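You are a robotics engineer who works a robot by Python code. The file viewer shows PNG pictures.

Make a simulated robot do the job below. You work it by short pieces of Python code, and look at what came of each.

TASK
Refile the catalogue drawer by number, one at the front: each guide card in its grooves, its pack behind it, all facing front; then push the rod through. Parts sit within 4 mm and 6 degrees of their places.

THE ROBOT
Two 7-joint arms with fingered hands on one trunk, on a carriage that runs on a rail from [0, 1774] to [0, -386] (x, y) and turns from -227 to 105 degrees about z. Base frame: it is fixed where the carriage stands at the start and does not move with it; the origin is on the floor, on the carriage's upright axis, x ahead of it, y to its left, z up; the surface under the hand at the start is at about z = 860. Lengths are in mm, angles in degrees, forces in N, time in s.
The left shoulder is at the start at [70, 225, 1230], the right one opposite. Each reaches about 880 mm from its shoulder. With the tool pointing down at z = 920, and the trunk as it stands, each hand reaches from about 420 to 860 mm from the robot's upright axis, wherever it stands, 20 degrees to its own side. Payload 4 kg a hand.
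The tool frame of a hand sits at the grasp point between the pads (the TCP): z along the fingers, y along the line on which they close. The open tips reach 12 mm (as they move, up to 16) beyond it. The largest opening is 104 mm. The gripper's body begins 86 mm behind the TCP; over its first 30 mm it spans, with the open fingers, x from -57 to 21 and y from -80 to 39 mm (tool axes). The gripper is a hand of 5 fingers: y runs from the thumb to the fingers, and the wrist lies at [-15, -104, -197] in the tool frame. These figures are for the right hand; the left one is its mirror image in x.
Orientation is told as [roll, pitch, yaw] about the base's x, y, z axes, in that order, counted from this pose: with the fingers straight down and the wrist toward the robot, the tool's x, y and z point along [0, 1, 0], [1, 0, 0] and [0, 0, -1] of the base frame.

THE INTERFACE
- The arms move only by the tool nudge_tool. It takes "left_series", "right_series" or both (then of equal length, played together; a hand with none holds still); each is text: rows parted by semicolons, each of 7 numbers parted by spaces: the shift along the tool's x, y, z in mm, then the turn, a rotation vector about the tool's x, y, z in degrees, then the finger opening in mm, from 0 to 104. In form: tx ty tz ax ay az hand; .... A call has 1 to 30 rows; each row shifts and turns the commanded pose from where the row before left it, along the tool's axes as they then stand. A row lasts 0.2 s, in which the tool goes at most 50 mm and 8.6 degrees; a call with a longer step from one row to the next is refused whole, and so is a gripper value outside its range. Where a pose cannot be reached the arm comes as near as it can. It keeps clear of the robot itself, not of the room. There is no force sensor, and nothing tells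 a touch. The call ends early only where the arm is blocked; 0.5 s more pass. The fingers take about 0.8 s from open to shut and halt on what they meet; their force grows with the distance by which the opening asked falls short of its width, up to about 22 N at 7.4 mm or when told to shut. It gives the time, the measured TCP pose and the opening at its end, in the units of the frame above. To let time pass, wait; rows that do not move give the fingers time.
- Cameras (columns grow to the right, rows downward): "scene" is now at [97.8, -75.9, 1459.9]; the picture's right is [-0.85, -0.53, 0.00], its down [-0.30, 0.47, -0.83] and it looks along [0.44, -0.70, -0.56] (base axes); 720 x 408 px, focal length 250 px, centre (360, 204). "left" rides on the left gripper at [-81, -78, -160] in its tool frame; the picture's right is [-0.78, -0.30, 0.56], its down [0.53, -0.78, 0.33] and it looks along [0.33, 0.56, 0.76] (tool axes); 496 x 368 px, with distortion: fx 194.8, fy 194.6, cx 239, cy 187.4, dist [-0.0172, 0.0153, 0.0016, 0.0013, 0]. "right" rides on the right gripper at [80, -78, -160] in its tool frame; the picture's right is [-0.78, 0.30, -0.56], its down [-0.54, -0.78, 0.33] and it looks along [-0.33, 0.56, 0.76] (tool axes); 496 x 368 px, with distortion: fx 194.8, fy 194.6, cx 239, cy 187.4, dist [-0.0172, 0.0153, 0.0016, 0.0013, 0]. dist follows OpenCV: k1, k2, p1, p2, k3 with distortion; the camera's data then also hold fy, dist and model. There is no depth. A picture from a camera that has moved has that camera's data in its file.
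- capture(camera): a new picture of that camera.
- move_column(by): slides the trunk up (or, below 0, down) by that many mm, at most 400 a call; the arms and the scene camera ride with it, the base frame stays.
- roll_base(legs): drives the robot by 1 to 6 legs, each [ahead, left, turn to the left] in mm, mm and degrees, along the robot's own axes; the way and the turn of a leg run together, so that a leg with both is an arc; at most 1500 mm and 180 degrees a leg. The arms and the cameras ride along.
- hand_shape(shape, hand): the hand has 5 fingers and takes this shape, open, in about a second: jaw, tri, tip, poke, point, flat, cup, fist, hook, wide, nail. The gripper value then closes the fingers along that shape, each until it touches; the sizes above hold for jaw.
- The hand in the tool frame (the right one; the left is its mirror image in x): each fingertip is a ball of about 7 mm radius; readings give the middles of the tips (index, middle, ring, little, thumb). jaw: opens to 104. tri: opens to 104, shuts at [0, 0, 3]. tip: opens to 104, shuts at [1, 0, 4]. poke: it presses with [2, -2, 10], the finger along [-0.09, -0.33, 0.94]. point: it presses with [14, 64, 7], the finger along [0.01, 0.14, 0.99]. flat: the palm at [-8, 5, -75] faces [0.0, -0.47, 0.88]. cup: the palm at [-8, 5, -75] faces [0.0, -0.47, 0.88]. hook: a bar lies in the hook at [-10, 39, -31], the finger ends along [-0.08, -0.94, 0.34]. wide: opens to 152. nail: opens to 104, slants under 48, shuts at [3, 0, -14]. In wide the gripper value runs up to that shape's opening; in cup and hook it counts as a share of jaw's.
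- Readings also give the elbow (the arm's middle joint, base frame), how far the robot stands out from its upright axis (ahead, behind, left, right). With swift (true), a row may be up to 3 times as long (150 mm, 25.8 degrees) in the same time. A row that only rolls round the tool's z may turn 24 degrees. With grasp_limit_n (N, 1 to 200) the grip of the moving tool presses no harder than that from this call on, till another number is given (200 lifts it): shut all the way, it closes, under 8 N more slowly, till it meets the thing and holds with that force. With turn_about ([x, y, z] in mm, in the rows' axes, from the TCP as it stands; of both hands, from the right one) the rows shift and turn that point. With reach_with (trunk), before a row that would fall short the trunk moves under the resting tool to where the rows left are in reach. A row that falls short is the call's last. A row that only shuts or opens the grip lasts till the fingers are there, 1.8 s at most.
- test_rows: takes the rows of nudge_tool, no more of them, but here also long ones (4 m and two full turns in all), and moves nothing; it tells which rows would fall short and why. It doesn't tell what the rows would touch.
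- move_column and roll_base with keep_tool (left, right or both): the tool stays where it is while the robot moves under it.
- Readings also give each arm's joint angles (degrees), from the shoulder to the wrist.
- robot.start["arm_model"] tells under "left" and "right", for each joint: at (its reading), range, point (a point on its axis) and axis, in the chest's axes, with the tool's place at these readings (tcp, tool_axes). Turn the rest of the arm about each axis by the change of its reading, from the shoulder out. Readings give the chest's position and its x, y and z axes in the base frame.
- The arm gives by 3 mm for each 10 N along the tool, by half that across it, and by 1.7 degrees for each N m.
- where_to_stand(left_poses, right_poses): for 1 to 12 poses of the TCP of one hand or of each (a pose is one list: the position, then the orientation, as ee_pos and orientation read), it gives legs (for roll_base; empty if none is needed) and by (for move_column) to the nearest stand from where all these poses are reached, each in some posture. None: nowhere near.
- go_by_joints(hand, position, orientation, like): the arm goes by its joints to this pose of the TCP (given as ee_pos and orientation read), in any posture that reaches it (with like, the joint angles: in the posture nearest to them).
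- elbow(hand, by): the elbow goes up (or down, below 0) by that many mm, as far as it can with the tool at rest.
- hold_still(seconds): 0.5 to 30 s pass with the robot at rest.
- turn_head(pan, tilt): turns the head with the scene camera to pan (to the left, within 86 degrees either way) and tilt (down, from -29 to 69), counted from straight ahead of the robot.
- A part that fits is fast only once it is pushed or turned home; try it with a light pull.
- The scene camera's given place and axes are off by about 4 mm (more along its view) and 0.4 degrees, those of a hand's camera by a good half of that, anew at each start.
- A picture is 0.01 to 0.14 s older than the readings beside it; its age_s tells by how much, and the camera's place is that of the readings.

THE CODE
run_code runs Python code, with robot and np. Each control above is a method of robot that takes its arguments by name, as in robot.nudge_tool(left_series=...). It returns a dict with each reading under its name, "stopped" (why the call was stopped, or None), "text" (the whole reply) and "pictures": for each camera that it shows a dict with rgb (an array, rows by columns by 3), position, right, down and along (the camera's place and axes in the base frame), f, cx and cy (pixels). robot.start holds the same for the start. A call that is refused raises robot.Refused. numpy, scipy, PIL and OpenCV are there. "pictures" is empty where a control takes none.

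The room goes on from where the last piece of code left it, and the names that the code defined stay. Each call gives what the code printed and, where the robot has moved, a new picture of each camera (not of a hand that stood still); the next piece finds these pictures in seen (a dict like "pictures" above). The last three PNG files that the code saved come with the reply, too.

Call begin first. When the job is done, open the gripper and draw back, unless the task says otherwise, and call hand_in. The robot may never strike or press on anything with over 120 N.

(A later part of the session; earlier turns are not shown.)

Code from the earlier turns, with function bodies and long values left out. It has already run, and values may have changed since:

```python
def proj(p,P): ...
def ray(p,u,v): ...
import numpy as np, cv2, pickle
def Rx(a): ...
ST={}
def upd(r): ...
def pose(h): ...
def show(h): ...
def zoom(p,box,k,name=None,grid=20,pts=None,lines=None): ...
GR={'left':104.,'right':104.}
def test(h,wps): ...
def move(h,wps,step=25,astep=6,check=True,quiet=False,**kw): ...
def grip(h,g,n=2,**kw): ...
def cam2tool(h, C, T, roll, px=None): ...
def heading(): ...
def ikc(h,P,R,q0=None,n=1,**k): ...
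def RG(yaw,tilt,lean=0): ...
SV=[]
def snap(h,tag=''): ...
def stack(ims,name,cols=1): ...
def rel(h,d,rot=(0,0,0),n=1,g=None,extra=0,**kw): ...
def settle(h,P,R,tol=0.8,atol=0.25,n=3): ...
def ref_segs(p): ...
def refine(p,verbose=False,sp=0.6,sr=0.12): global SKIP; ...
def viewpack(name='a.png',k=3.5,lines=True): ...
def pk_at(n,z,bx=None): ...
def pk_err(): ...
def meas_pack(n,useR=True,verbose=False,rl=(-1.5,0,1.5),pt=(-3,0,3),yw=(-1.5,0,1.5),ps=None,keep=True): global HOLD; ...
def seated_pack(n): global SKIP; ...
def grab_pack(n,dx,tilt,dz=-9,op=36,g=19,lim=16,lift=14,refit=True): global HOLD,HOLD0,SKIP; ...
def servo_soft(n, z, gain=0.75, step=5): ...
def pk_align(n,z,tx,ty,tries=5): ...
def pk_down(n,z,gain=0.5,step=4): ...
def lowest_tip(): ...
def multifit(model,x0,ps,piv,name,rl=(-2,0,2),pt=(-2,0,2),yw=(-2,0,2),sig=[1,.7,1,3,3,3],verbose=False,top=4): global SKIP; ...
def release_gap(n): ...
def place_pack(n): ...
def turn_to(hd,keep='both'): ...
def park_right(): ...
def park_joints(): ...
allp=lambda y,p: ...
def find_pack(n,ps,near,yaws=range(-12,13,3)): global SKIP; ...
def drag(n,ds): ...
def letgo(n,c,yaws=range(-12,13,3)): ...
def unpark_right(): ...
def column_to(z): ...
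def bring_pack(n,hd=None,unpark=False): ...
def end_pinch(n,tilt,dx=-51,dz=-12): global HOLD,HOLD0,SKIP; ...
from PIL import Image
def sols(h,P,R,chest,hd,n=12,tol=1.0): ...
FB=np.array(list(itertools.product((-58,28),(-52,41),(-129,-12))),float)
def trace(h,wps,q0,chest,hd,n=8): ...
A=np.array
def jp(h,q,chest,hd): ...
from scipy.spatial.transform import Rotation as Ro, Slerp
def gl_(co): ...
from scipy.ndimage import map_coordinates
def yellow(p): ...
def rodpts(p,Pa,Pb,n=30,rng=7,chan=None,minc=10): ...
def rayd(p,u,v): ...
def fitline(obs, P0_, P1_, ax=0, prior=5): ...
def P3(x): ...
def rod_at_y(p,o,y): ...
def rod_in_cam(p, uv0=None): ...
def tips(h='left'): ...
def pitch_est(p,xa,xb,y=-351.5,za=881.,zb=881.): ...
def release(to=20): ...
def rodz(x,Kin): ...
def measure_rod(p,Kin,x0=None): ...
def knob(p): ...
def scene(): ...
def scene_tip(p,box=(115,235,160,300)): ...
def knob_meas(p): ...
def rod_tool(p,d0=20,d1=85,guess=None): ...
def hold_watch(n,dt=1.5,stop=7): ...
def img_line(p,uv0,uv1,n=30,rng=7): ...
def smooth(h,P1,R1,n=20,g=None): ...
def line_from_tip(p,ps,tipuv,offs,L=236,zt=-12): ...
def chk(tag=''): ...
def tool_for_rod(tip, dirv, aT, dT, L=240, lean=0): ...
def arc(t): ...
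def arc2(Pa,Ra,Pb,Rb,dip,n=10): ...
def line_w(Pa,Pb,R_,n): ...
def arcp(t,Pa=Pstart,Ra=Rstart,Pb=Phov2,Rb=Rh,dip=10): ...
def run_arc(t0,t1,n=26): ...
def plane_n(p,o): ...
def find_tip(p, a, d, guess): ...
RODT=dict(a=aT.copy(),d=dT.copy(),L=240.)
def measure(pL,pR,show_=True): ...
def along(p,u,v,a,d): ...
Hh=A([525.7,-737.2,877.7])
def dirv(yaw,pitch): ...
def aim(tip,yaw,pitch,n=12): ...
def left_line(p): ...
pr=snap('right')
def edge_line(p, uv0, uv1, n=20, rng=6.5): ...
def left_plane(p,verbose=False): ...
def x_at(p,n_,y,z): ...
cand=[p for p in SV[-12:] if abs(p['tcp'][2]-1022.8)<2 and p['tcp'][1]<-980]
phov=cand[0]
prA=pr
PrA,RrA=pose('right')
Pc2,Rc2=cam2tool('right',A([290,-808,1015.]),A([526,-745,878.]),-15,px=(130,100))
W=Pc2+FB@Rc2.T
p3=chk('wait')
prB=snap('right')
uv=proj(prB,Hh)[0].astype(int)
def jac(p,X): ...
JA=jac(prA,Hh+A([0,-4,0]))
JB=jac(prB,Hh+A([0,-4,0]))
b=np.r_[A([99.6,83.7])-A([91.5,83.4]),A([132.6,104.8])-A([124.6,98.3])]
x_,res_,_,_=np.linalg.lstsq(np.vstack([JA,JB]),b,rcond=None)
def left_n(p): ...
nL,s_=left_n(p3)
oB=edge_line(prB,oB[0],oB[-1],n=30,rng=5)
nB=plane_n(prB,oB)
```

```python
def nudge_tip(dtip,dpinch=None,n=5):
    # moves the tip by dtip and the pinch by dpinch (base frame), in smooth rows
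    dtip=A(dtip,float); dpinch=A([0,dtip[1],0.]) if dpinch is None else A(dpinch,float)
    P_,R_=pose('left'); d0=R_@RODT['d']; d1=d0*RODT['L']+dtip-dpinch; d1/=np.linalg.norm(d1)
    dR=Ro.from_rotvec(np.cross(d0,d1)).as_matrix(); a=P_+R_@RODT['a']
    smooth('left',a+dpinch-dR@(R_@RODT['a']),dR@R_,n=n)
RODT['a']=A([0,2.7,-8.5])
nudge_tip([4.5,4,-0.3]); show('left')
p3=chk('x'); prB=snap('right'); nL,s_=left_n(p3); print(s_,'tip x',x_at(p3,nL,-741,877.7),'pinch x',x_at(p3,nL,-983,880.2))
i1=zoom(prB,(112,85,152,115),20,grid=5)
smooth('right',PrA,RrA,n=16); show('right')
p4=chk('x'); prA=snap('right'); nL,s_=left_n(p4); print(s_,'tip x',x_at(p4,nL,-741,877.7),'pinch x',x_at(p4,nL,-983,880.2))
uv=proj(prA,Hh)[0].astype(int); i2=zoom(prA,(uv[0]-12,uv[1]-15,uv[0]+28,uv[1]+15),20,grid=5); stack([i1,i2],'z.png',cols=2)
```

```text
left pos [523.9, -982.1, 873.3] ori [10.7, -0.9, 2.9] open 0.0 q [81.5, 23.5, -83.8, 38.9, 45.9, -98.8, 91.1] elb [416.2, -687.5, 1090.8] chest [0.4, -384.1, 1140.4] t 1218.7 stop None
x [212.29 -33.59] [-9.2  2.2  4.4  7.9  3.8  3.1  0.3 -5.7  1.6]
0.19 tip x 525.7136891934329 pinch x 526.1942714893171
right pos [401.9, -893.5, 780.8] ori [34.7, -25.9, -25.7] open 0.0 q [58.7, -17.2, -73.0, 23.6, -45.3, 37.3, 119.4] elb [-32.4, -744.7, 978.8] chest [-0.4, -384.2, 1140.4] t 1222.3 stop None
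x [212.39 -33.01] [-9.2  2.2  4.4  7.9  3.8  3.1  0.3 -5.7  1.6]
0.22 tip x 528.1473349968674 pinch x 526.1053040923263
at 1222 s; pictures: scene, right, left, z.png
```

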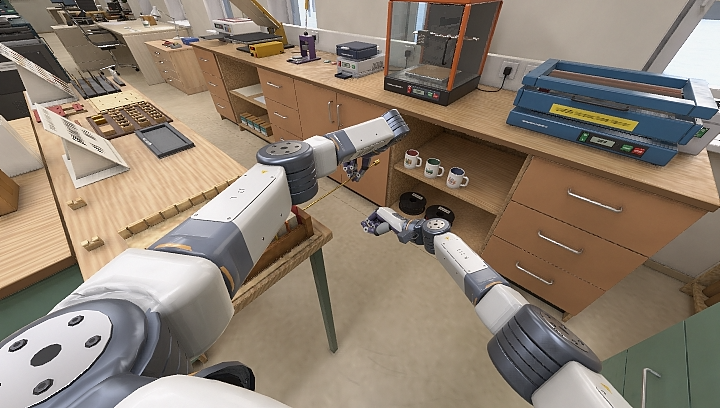

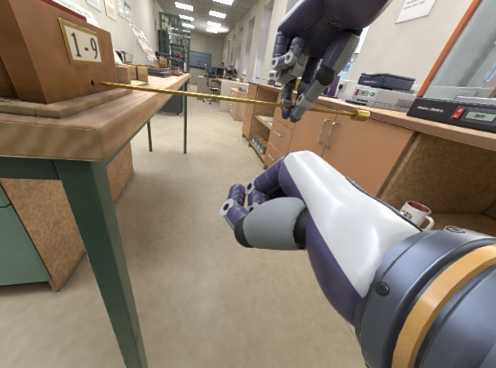

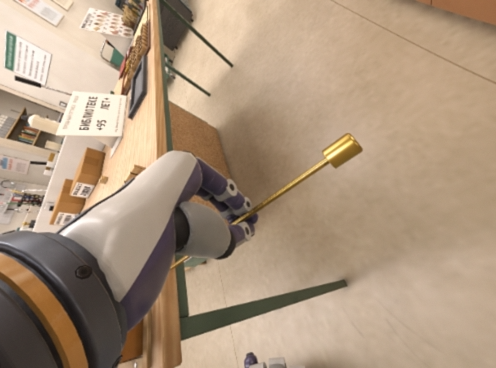

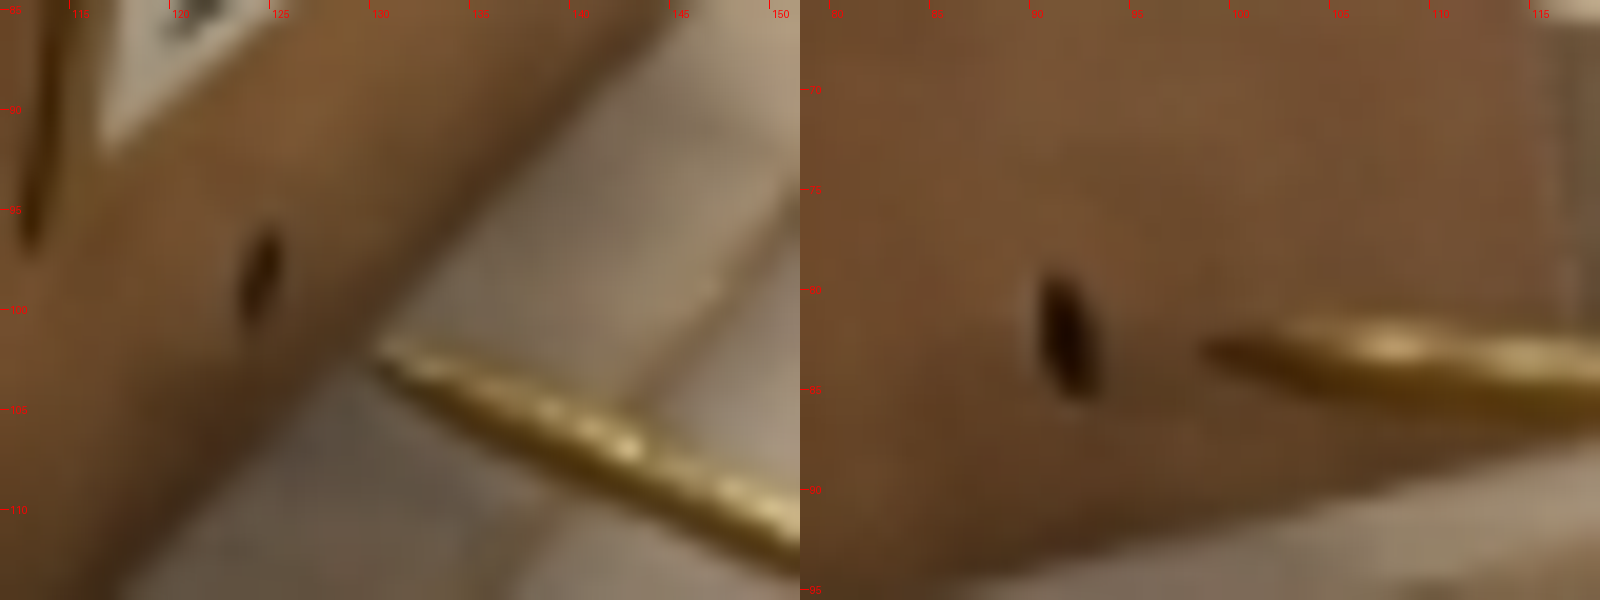

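```python
VW=[]
def look(tag=''):
    upd(robot.hold_still(seconds=0.8))
    pL=snap('left'); pR=snap('right'); o,m=left_line(pL)
    try:
        nL,s_=left_n(pL); t=f"tip x {x_at(pL,nL,-738,877.7):.1f} pinch x {x_at(pL,nL,pL['tcp'][1],879.5):.1f} ({s_})"
    except Exception as e: t='no tip side'
    print(tag,np.round(pL['tcp'],1),np.round(ST['left_orientation'],1),m,t,'knob',knob_u(pL)); VW.append((pL,pR))
    return pL,pR
def knob_u(p):
    o,m=left_line(p); k=np.polyfit(o[:,0],o[:,1],1); t=A([1,k[0]]); t/=np.linalg.norm(t); nn=A([-t[1],t[0]]); c0=A([270,np.polyval(k,270)]); ss=np.arange(0,200,.25); Y=yellow(p)
    pr_=np.mean([map_coordinates(Y,[c0[1]+ss*t[1]+w*nn[1],c0[0]+ss*t[0]+w*nn[0]],order=1) for w in (-7,-6,6,7)],0)
    i=np.nonzero(pr_>(np.median(pr_)+pr_.max())/2)[0]; return ss[i[0]],ss[i[-1]]
print(knob_u(p4))
rel('left',[0,5,-0.5],n=4)
pL,pR=look('a'); zoom(pR,(80,68,120,98),22,'z.png',grid=5)
```

```text
(np.float64(71.0), np.float64(103.75))
a [ 524.5 -978.3  871.9] [10.7 -0.8  2.9] [212.28 -32.97] tip x 529.2 pinch x 527.3 (0.22) knob (np.float64(71.0), np.float64(103.75))
at 1224 s; pictures: scene, left, z.png
```

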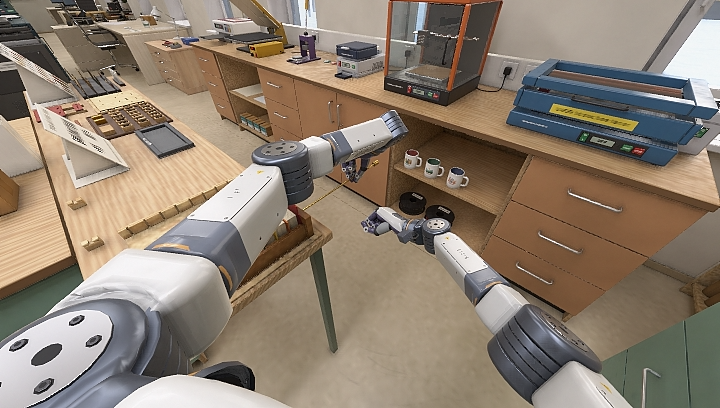

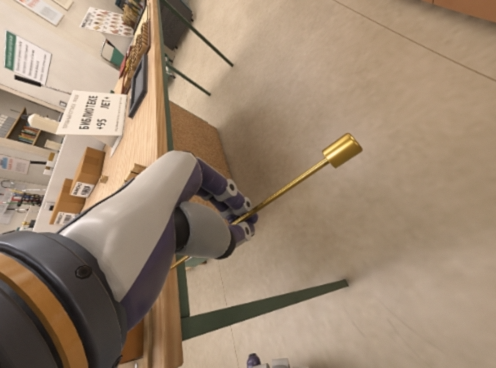

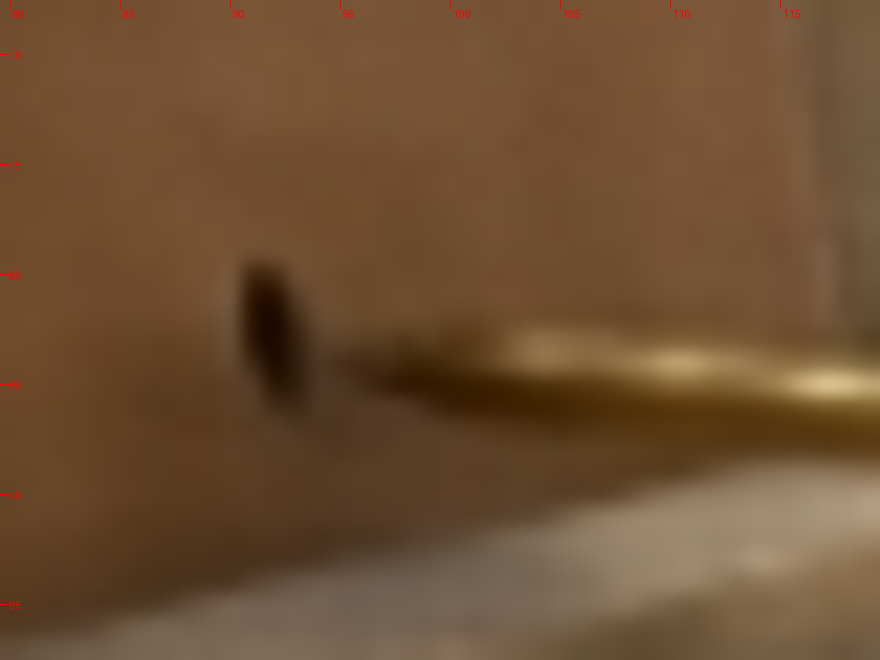

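```python
P_,R_=pose('left')
move('left',[(P_+A([-1,0.5,0.5]),R_),(P_+A([-1,2,0.5]),R_),(P_+A([-1,4,0.5]),R_),(P_+A([-1,6,0.5]),R_),(P_+A([-1,7.5,0.5]),R_)],quiet=True)
pL,pR=look('b'); zoom(pR,(80,68,120,98),22,'z.png',grid=5)
```

```text
b [ 523.5 -969.2  873.2] [10.7 -0.8  2.9] [212.32 -32.99] tip x 526.5 pinch x 525.8 (0.2) knob (np.float64(71.0), np.float64(103.75))
at 1226 s; pictures: scene, left, z.png
```

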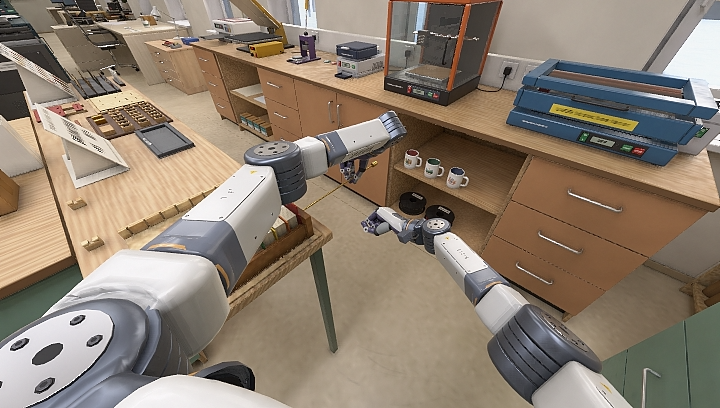

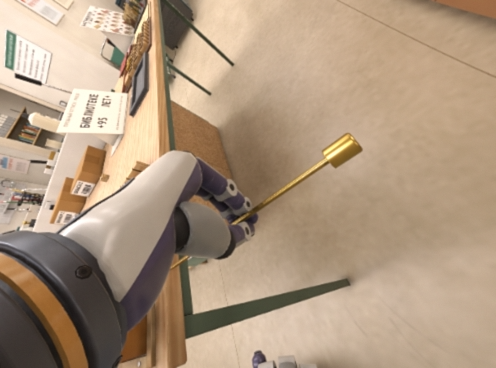

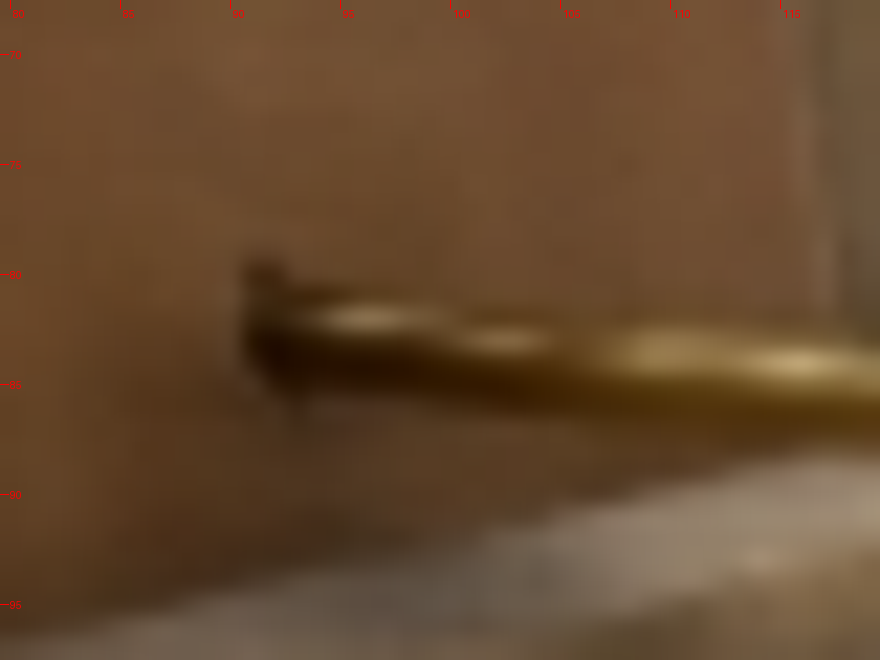

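```python
def right_line(pR,ya=-760,yb=None,z=878.5):
    yb=pose('left')[0][1]+30 if yb is None else yb
    uv=proj(pR,A([[526,ya,877.7],[526,yb,z]])); o=img_line(pR,uv[0],uv[1],n=30,rng=8)
    k=np.polyfit(o[:,0],o[:,1],1); o=edge_line(pR,(uv[0,0],np.polyval(k,uv[0,0])),(uv[1,0],np.polyval(k,uv[1,0])),n=40,rng=5.5)
    n_,s_,k_=plane_n(pR,o); c=pR['position']; zf=lambda y: c[2]-(n_[0]*(526-c[0])+n_[1]*(y-c[1]))/n_[2]
    return round(zf(-737.2),1),round(zf(yb),1),round(np.degrees(np.arctan((zf(-737.2)-zf(yb))/(-737.2-yb))),2),s_
print(right_line(pR))
P_,R_=pose('left')
smooth('left',P_+A([0.3,6,-2.5]),R_,n=5); pL,pR=look('c'); print(right_line(pR))
P_,R_=pose('left')
smooth('left',P_+A([0,22,0]),R_,n=9); pL,pR=look('d'); print(right_line(pR))
zoom(pR,(60,30,400,150),4,'z.png')
```

```text
(np.float64(876.5), np.float64(879.0), np.float64(-0.71), 0.58)
c [ 523.7 -964.5  870.1] [10.7 -0.8  2.9] [212.47 -32.94] tip x 525.3 pinch x 524.0 (0.21) knob (np.float64(71.25), np.float64(103.75))
(np.float64(874.9), np.float64(877.3), np.float64(-0.7), 0.37)
d [ 523.1 -942.5  869.6] [10.7 -0.8  2.9] [212.5  -32.58] tip x 523.4 pinch x 522.2 (0.34) knob (np.float64(71.5), np.float64(104.0))
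(np.float64(875.4), np.float64(875.9), np.float64(-0.18), 0.52)
at 1231 s; pictures: scene, left, z.png
```

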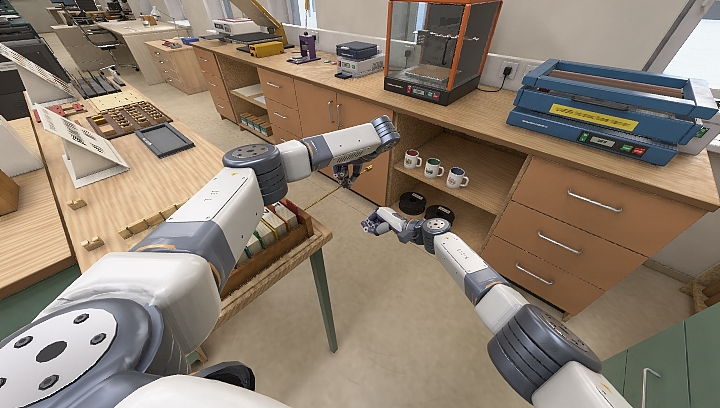

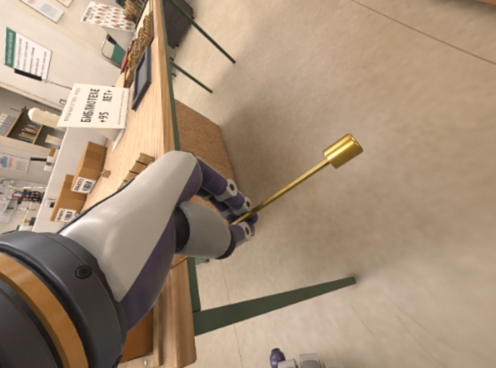

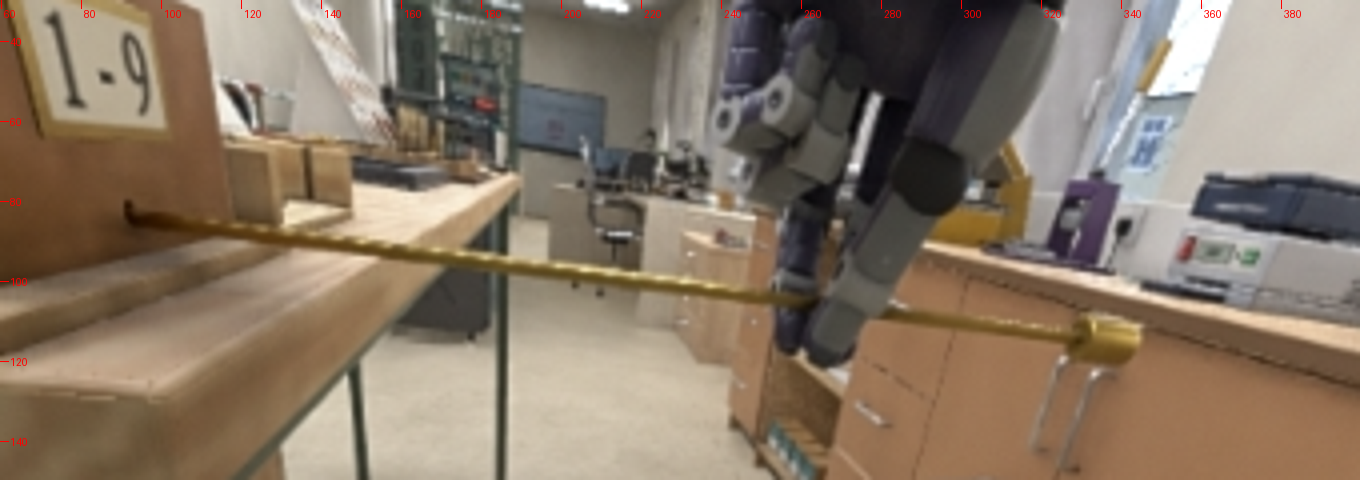

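```python
Rins=pose('left')[1]
def push_to(y,z=869.8,x=524.4,n=12):
    smooth('left',A([x,y,z]),Rins,n=n); pL,pR=look(str(y)); print('   ',right_line(pR),'elbow',ST['left_elbow'],ST['stopped']); return pL,pR
pL,pR=push_to(-908)
k0=knob_u(pL)[0]
if k0<76: pL,pR=push_to(-873)
zoom(pR,(0,0,400,150),3,'z.png')
```

```text
-908 [ 524.  -907.9  870.5] [10.7 -0.8  2.9] [212.43 -32.81] tip x 526.8 pinch x 526.1 (0.13) knob (np.float64(71.25), np.float64(103.75))
    (np.float64(875.6), np.float64(876.4), np.float64(-0.35), 0.64) elbow [489.6, -625.5, 1081.3] None
-873 [ 525.1 -872.7  869.9] [10.7 -0.9  2.9] [212.42 -32.82] tip x 526.7 pinch x 525.5 (0.12) knob (np.float64(71.25), np.float64(103.75))
    (np.float64(875.6), np.float64(876.4), np.float64(-0.43), 0.65) elbow [514.6, -594.2, 1083.2] None
at 1238 s; pictures: scene, left, z.png
```

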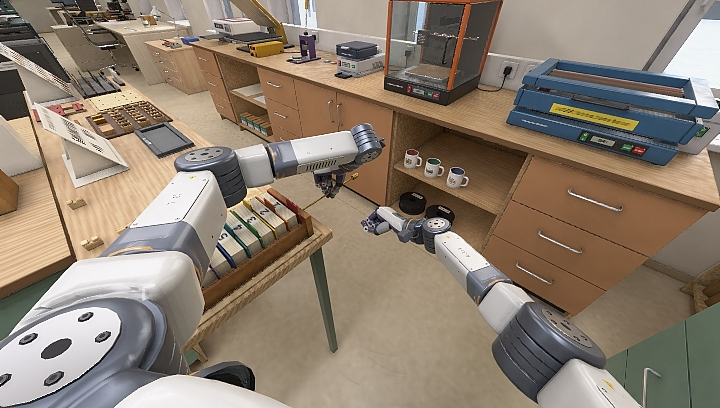

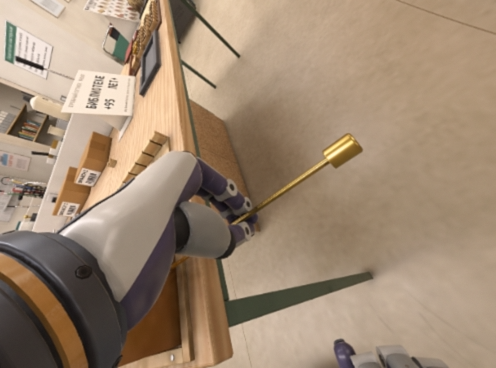

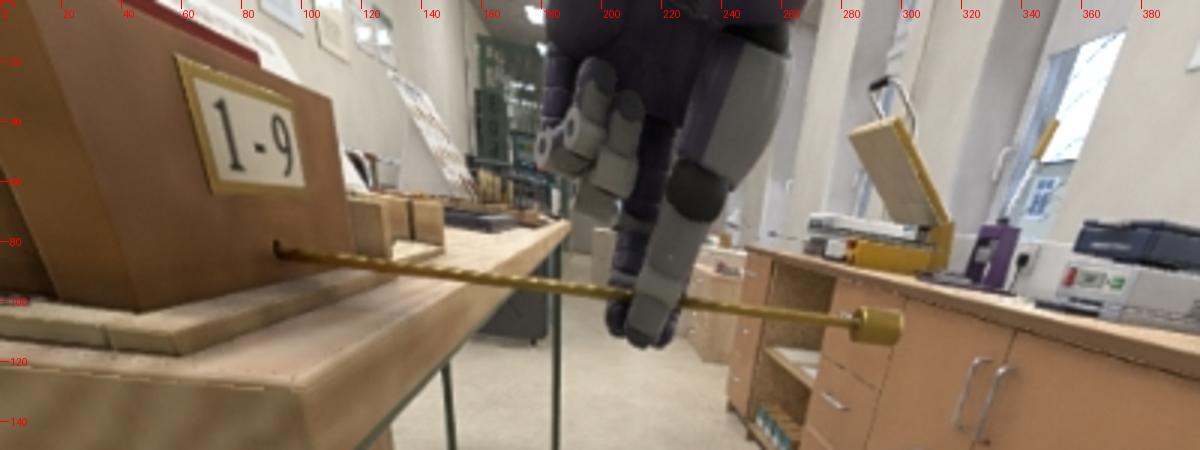

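```python
pL,pR=push_to(-838)
if knob_u(pL)[0]<76: pL,pR=push_to(-802)
zoom(pR,(0,0,400,150),3,'z.png')
```

```text
-838 [ 522.6 -838.2  869.9] [10.7 -0.8  2.9] [212.5  -32.72] tip x 526.7 pinch x 525.5 (0.21) knob (np.float64(71.25), np.float64(103.75))
    (np.float64(875.0), np.float64(876.3), np.float64(-1.11), 0.61) elbow [529.2, -565.7, 1082.7] None
-802 [ 525.5 -801.8  870.8] [10.7 -0.9  2.9] [212.5  -33.35] tip x 526.4 pinch x 526.9 (0.57) knob (np.float64(71.0), np.float64(103.5))
    (np.float64(877.8), np.float64(875.8), np.float64(3.21), 0.22) elbow [543.5, -535.4, 1088.7] None
at 1245 s; pictures: scene, left, z.png
```

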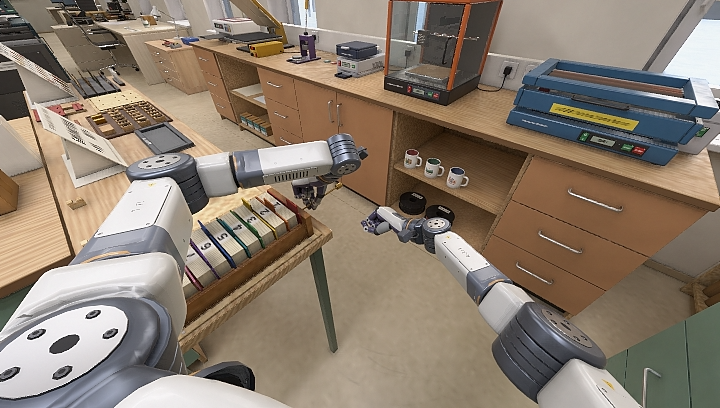

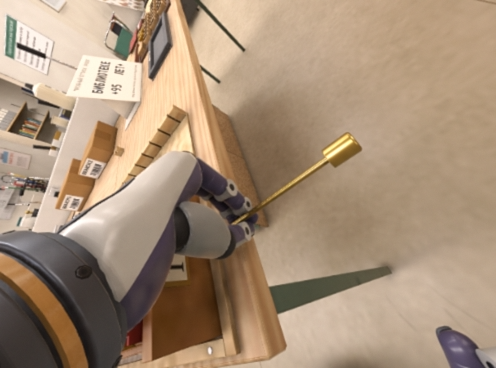

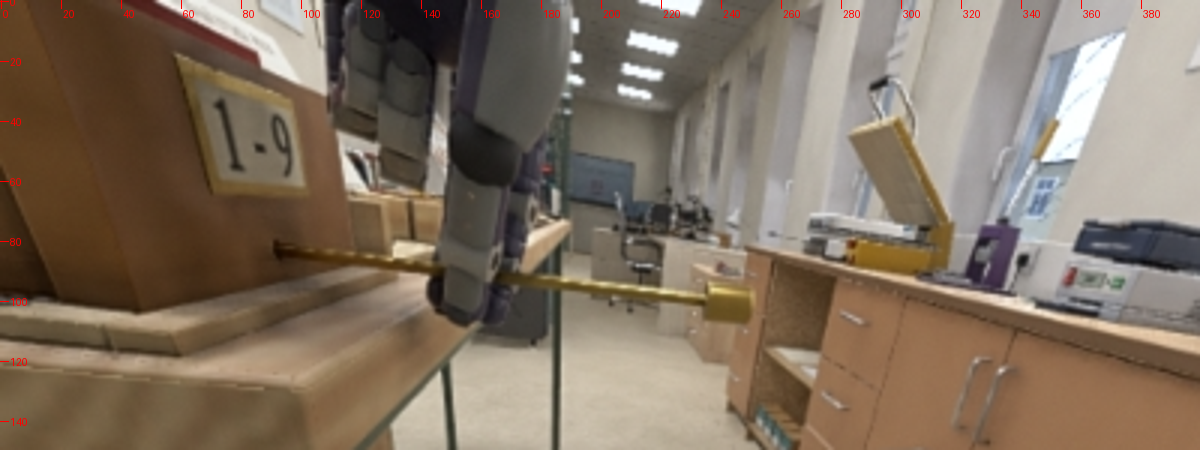

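```python
seq=[3,3,3,6,6,6,9.2,9.2,12.4,15.6,22,22]
upd(robot.nudge_tool(left_series=';'.join('0 0 0 0 0 0 %g'%g for g in seq))); GR['left']=22
pR0=snap('right')
move('left',[(A([525.0,-879,869.0]),Rins)],step=10)
pL=snap('left'); pR=snap('right'); print(right_line(pR))
i1=zoom(pR0,(0,0,300,150),3); i2=zoom(pR,(0,0,300,150),3); i3=zoom(pL,(150,150,330,300),3); stack([i1,i2,i3],'z.png',cols=2)
```

```text
left pos [524.9, -877.5, 867.9] ori [10.7, -0.8, 2.9] open 20.6 q [76.7, 45.6, -81.5, 78.0, 48.6, -109.5, 104.3] elb [509.0, -597.7, 1083.7] chest [-0.5, -384.0, 1136.6] t 1250.8 stop None
(np.float64(874.9), np.float64(873.5), np.float64(0.73), 0.64)
at 1251 s; pictures: scene, left, z.png
```

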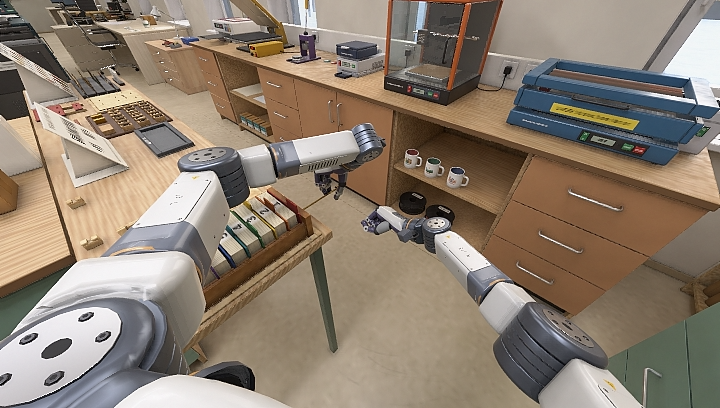

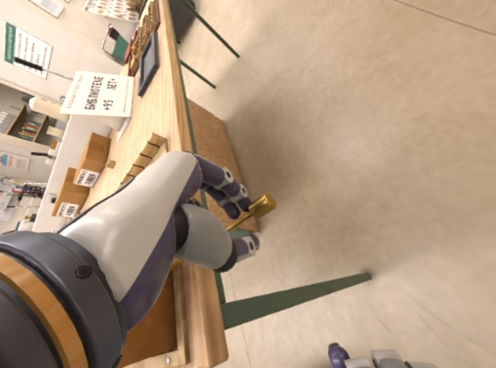

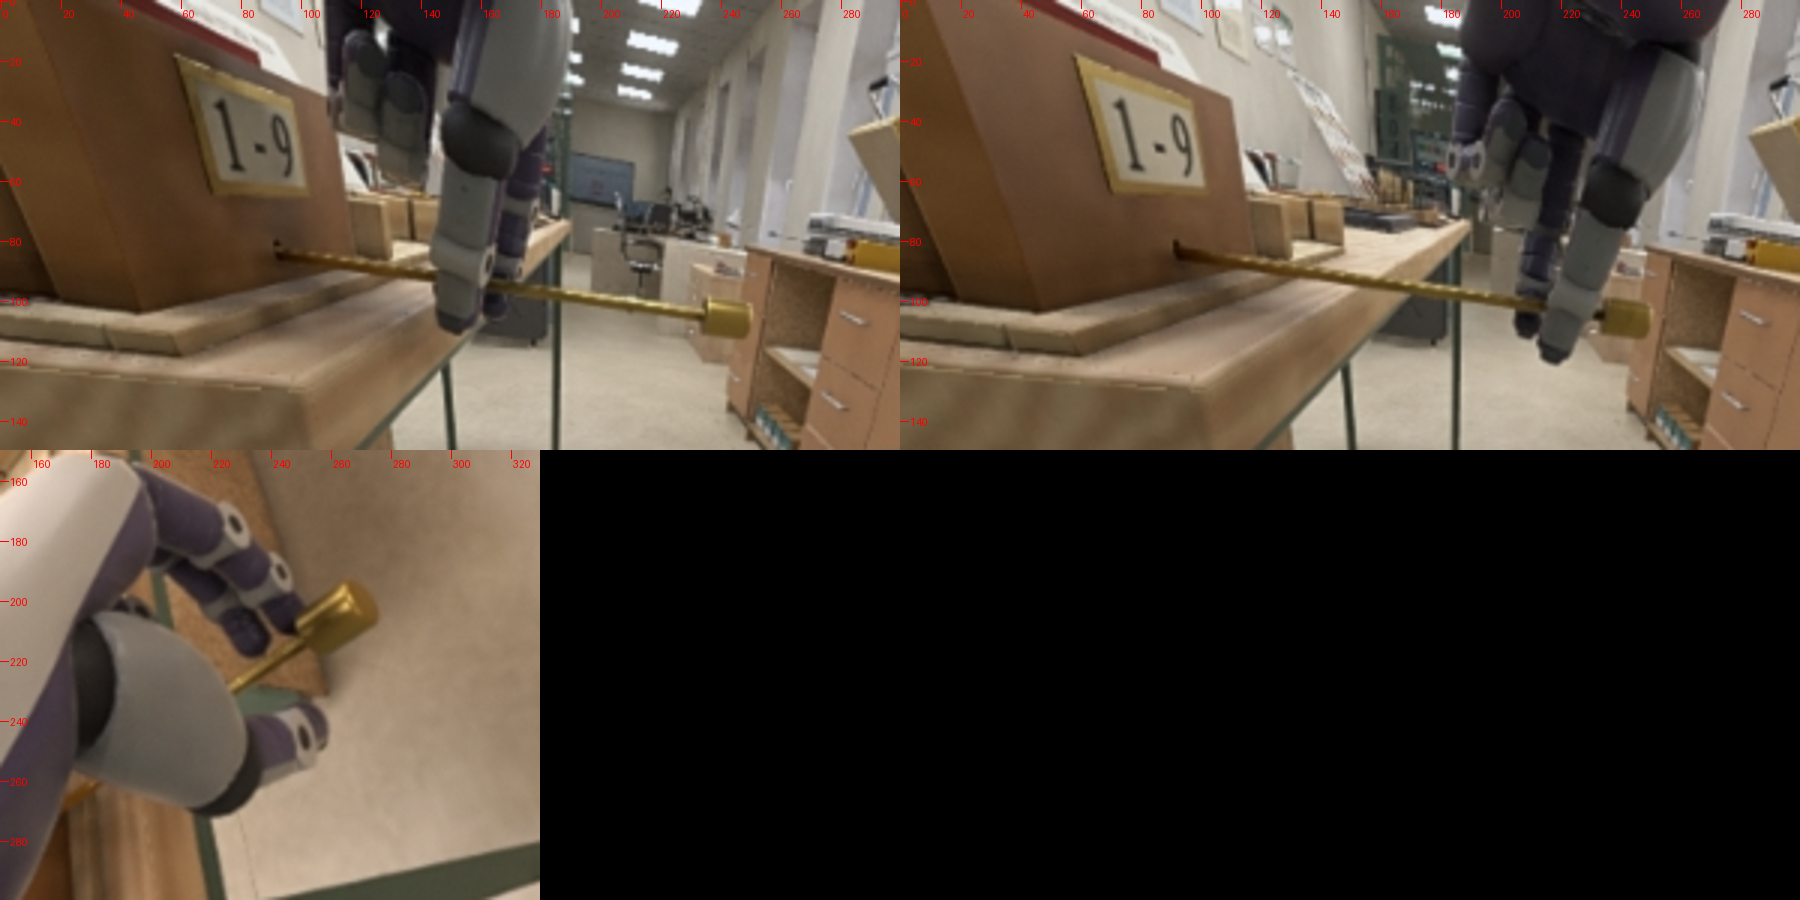

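```python
rel('left',[-0.3,0,1.5],n=1)
grip('left',9,n=2); grip('left',0,n=6,grasp_limit_n=5)
def knob_y(pR):
    Y=yellow(pR); ys=np.arange(-930,-738,.5); 
    v=np.mean([map_coordinates(Y,proj(pR,A([[526,y,876+dz] for y in ys]))[:,::-1].T,order=1) for dz in (-4.5,4.5)],0)
    i=np.nonzero(v>42)[0]; return (ys[i[0]],ys[i[-1]]) if len(i) else None
ims=[]
pR=snap('right'); print(np.round(pose('left')[0],1),knob_y(pR),tips()); ims.append(zoom(pR,(40,40,280,130),4))
for y in (-840,-802):
    smooth('left',A([524.4,y,869.8]),Rins,n=12); pR=snap('right'); print(np.round(pose('left')[0],1),knob_y(pR),ST['left_elbow']); ims.append(zoom(pR,(40,40,280,130),4))
stack(ims,'z.png')
```

```text
[ 524.4 -877.9  868.6] (np.float64(-918.0), np.float64(-900.0)) [[-8.8, 4.1, 4.6], [8.8, 5.0, 4.6], [-0.3, -5.6, 3.6]]
[ 525.3 -840.2  870. ] (np.float64(-879.5), np.float64(-862.5)) [526.0, -566.6, 1084.8]
[ 524.7 -803.   870.3] (np.float64(-841.5), np.float64(-824.0)) [544.4, -533.4, 1086.8]
at 1260 s; pictures: scene, left, z.png
```

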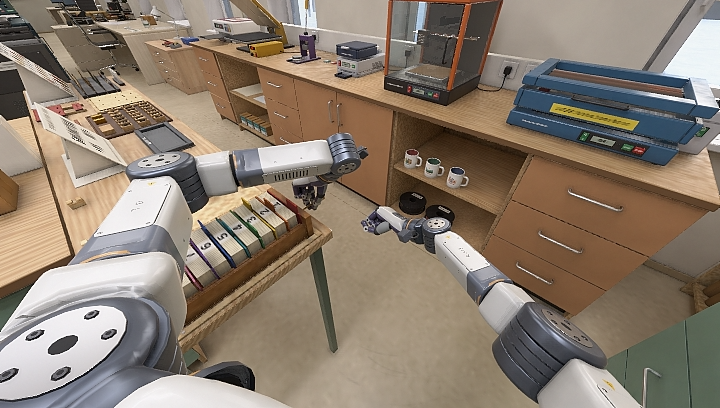

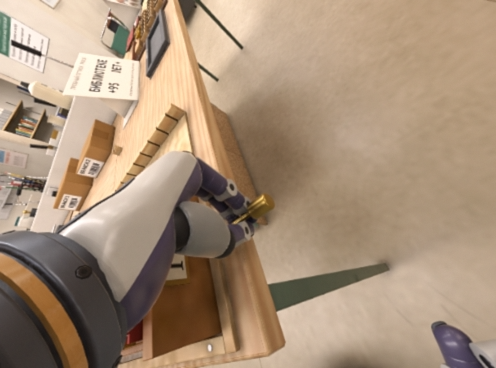

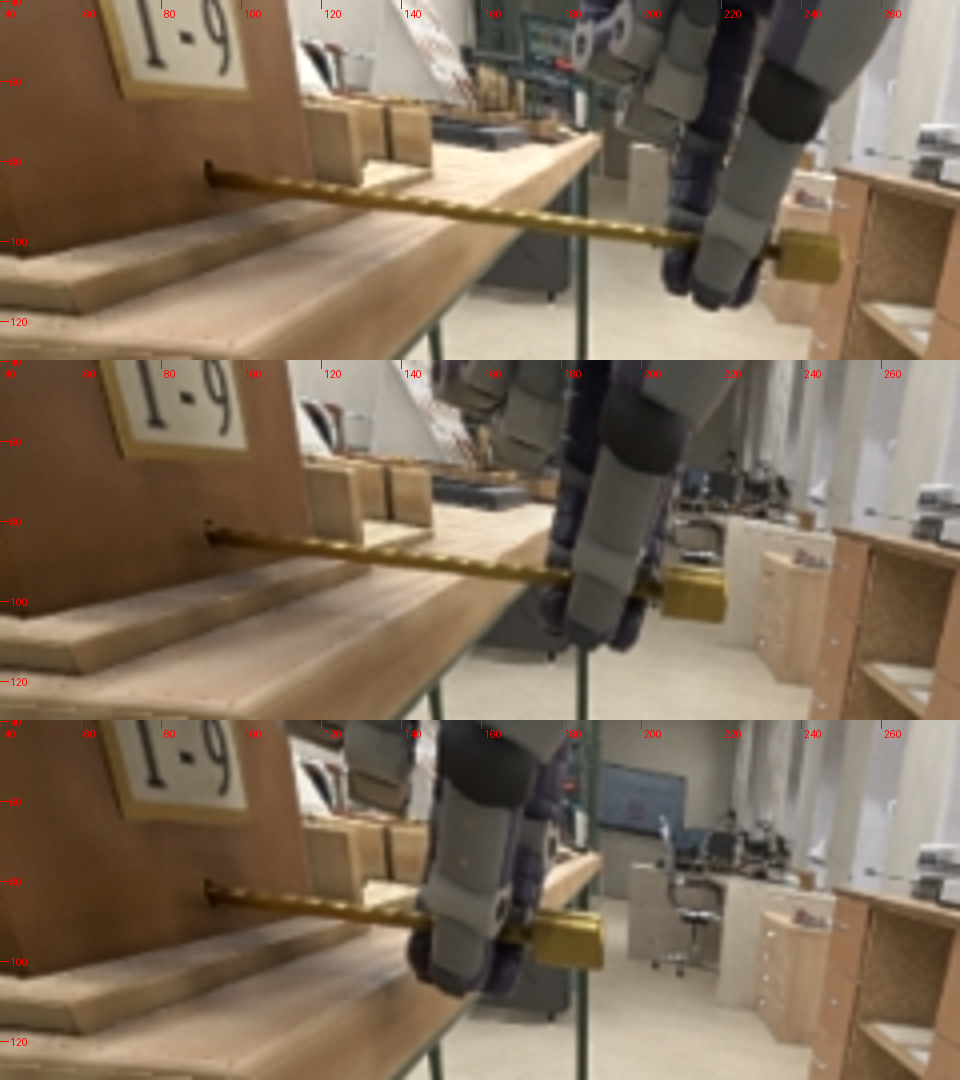

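```python
seq=[3,3,3,6,6,6,9.2,9.2,12.4,15.6,26,26]
upd(robot.nudge_tool(left_series=';'.join('0 0 0 0 0 0 %g'%g for g in seq))); GR['left']=26
move('left',[(A([525,-808,905.]),Rins),(A([526,-860,940.]),Rins)],step=10)
Rk=Rx(27)@RG(-90,0); print(np.round(Rk,2))
sl=Slerp([0,1],Ro.from_matrix([Rins,Rk]))
wk=[(A([526,-880,945.]),sl(0.5).as_matrix()),(A([526,-880,935.]),Rk)]
print(test('left',wk+[(A([528,-862,880.]),Rk),(A([528,-760,880.]),Rk)])[:200])
print(trace('left',[pose('left')]+wk+[(A([528,-862,880.]),Rk),(A([528,-760,880.]),Rk)],ST['left_joint angles'],ST['chest position'],heading()))
pR=snap('right'); print(knob_y(pR))
```

```text
left pos [525.2, -860.0, 939.3] ori [10.7, -0.9, 3.1] open 26.7 q [95.6, 49.4, -99.1, 84.6, 62.7, -109.8, 107.8] elb [520.8, -583.5, 1160.7] chest [-0.3, -383.3, 1138.7] t 1265.7 stop None
[[ 1.    0.    0.  ]
 [ 0.   -0.89  0.45]
 [ 0.   -0.45 -0.89]]
every row is in reach
left fingertips at the last pose, as now bent (base frame): [[519.0, -776.0, 868.0], [537.0, -776.0, 868.0], [553.0, -778.0, 932.0], [564.0, -780.0, 939.0], [528.0, -740.0, 887.0
[(np.float64(0.0), [97, 55, -96, 83, 70, -89, 59]), (np.float64(0.0), [92, 55, -91, 70, 90, -82, 3]), (np.float64(0.0), [87, 58, -92, 74, 89, -75, 4]), (np.float64(0.0), [87, 76, -93, 97, 87, -75, 9])]
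(np.float64(-841.5), np.float64(-824.0))
at 1266 s; pictures: scene, left
```

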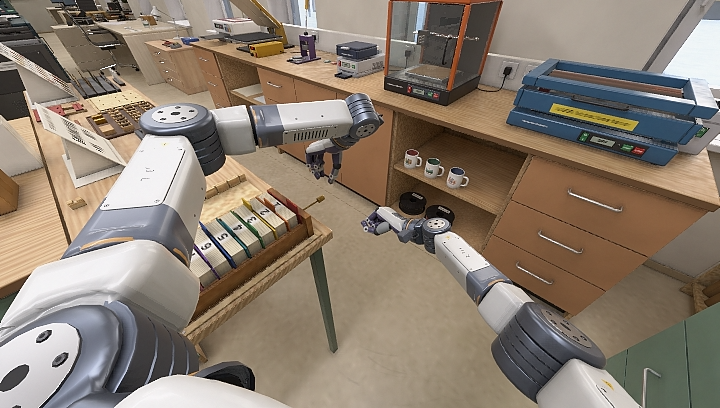

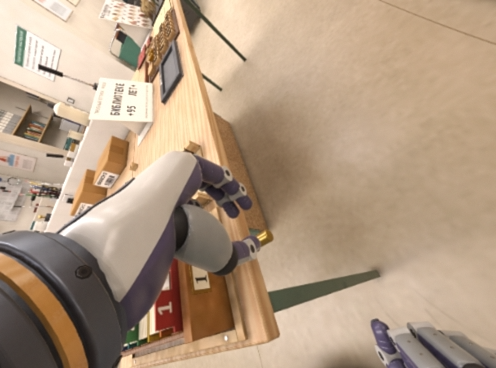

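```python
move('left',wk,step=15)
upd(robot.hand_shape(shape='poke',hand='left')); print(ST['left_opening'],ST['left_fingertips']); GR['left']=104
Pl,Rl=pose('left'); print(np.round(Pl+A(ST['left_fingertips'])@Rl.T))
pL=snap('left'); pR=snap('right')
i1=zoom(pR,(40,0,320,130),4); i2=zoom(pL,(130,120,330,320),4); stack([i1,i2],'z.png',cols=2)
```

```text
left pos [526.4, -880.6, 936.5] ori [-0.1, 27.2, -90.3] open 26.7 q [92.1, 54.9, -89.7, 70.1, 90.1, -82.5, 2.9] elb [539.0, -554.5, 1146.4] chest [-0.3, -384.5, 1139.0] t 1269.4 stop None
0.0 [[-2.0, 6.0, 5.1], [9.1, -3.9, -45.0], [24.7, -6.8, -52.7], [38.1, -8.7, -56.3], [-10.9, 1.2, -37.6]]
[[ 525. -883.  929.]
 [ 536. -897.  978.]
 [ 551. -898.  986.]
 [ 565. -898.  990.]
 [ 516. -898.  969.]]
at 1271 s; pictures: scene, left
```

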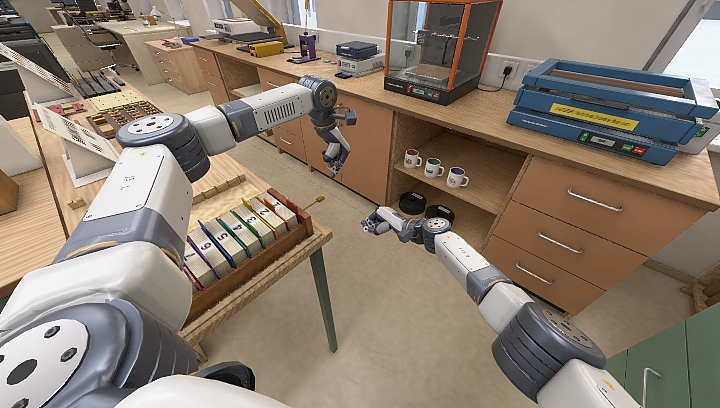

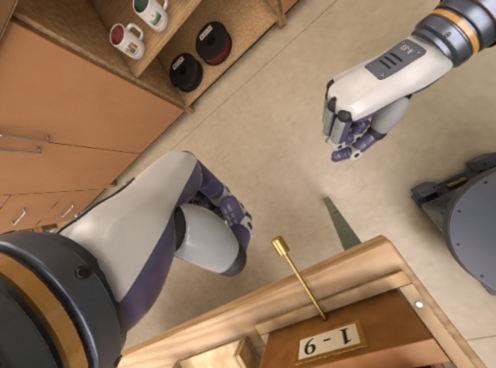

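```python
ft=A([-2.0,6.0,5.1])
def tip_to(X): return A(X,float)-Rk@ft
move('left',[(tip_to([526,-866,900]),Rk),(tip_to([526,-860,877]),Rk)],step=10)
settle('left',tip_to([526,-858,877]),Rk,tol=0.8,atol=0.4)
pL=snap('left'); pR=snap('right'); Pl,Rl=pose('left'); F=Pl+Rl@A(ST['left_fingertips'][0]); print(np.round(F,1),knob_y(pR))
i1=zoom(pR,(150,60,240,130),9,pts=[F,A([526,-841.5,876.5])]); i2=zoom(pL,(225,195,345,335),5,pts=[F,A([526,-841.5,876.5]),Hh]); stack([i1,i2],'z7.png',cols=2)
```

```text
left pos [527.6, -856.8, 883.1] ori [0.3, 26.8, -89.6] open 0.0 q [88.2, 59.4, -92.8, 76.4, 88.9, -75.5, 5.6] elb [549.1, -530.7, 1131.2] chest [-0.1, -383.4, 1138.1] t 1273.0 stop None
[ 526.  -854.1  881.7] None
at 1273 s; pictures: scene, left, z7.png
```

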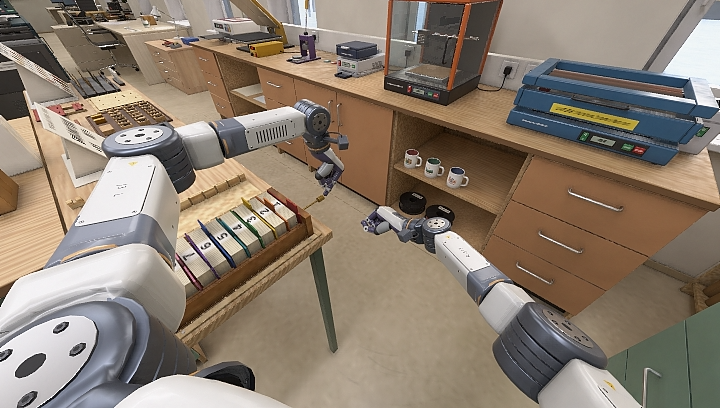

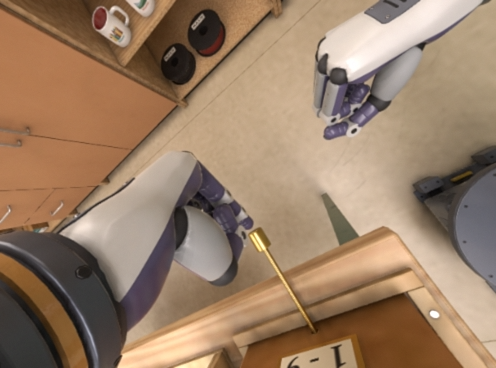

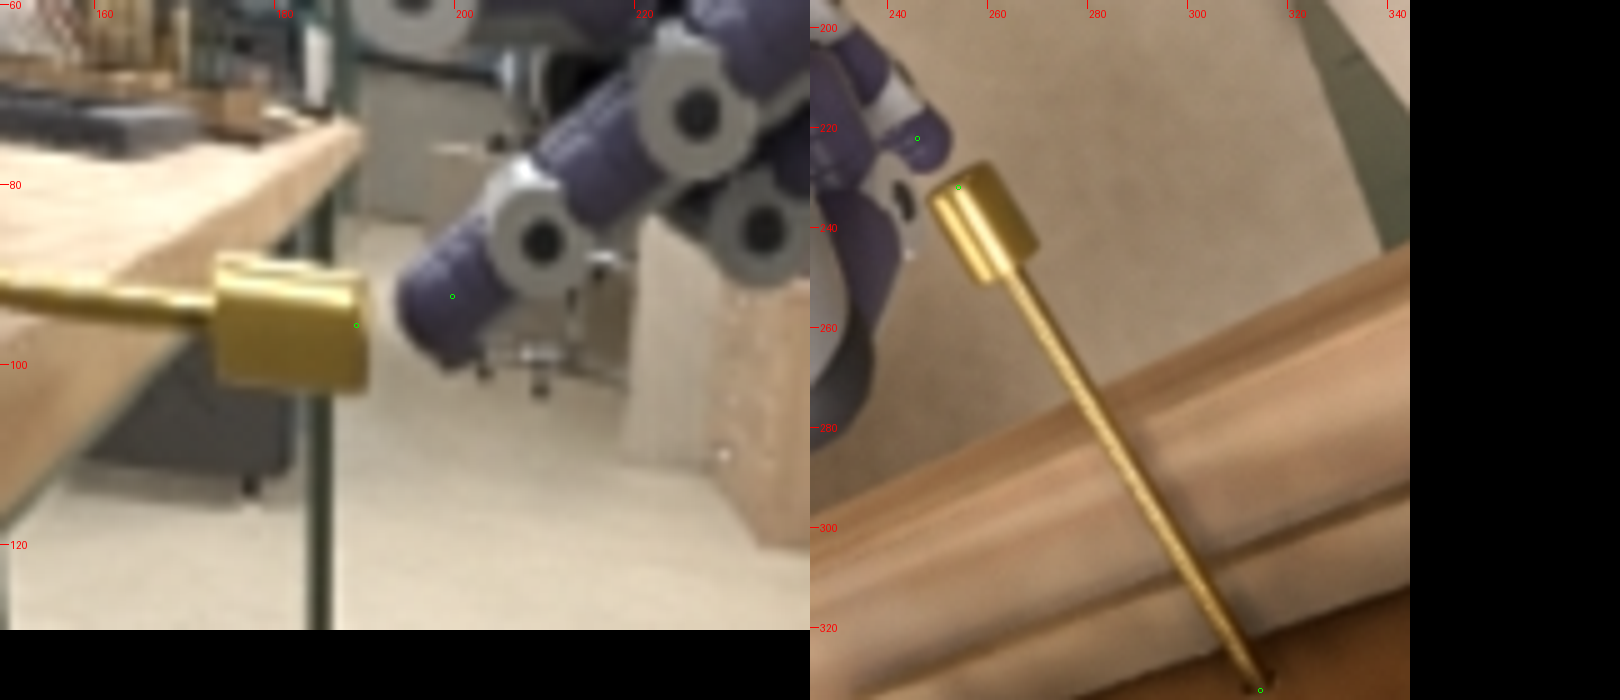

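```python
Pl,Rl=pose('left'); Pk=Pl+A([0,0,-4.6])
move('left',[(Pk,Rk)],step=3,quiet=True); ims=[]
def fin():
    Pl,Rl=pose('left'); return Pl+Rl@A(ST['left_fingertips'][0])
for dy in (30,65):
    smooth('left',Pk+A([0,dy,0]),Rk,n=12); pR=snap('right'); pL=snap('left'); print(np.round(fin(),1),ST['left_elbow'],ST['stopped'])
    ims+=[zoom(pR,(80,55,200,125),7),zoom(pL,(215,200,335,320),4)]
stack(ims,'z8.png',cols=2)
```

```text
[ 525.1 -825.3  876.7] [560.0, -501.9, 1132.6] None
[ 526.6 -787.5  876.4] [571.8, -467.2, 1133.4] None
at 1279 s; pictures: scene, left, z8.png
```

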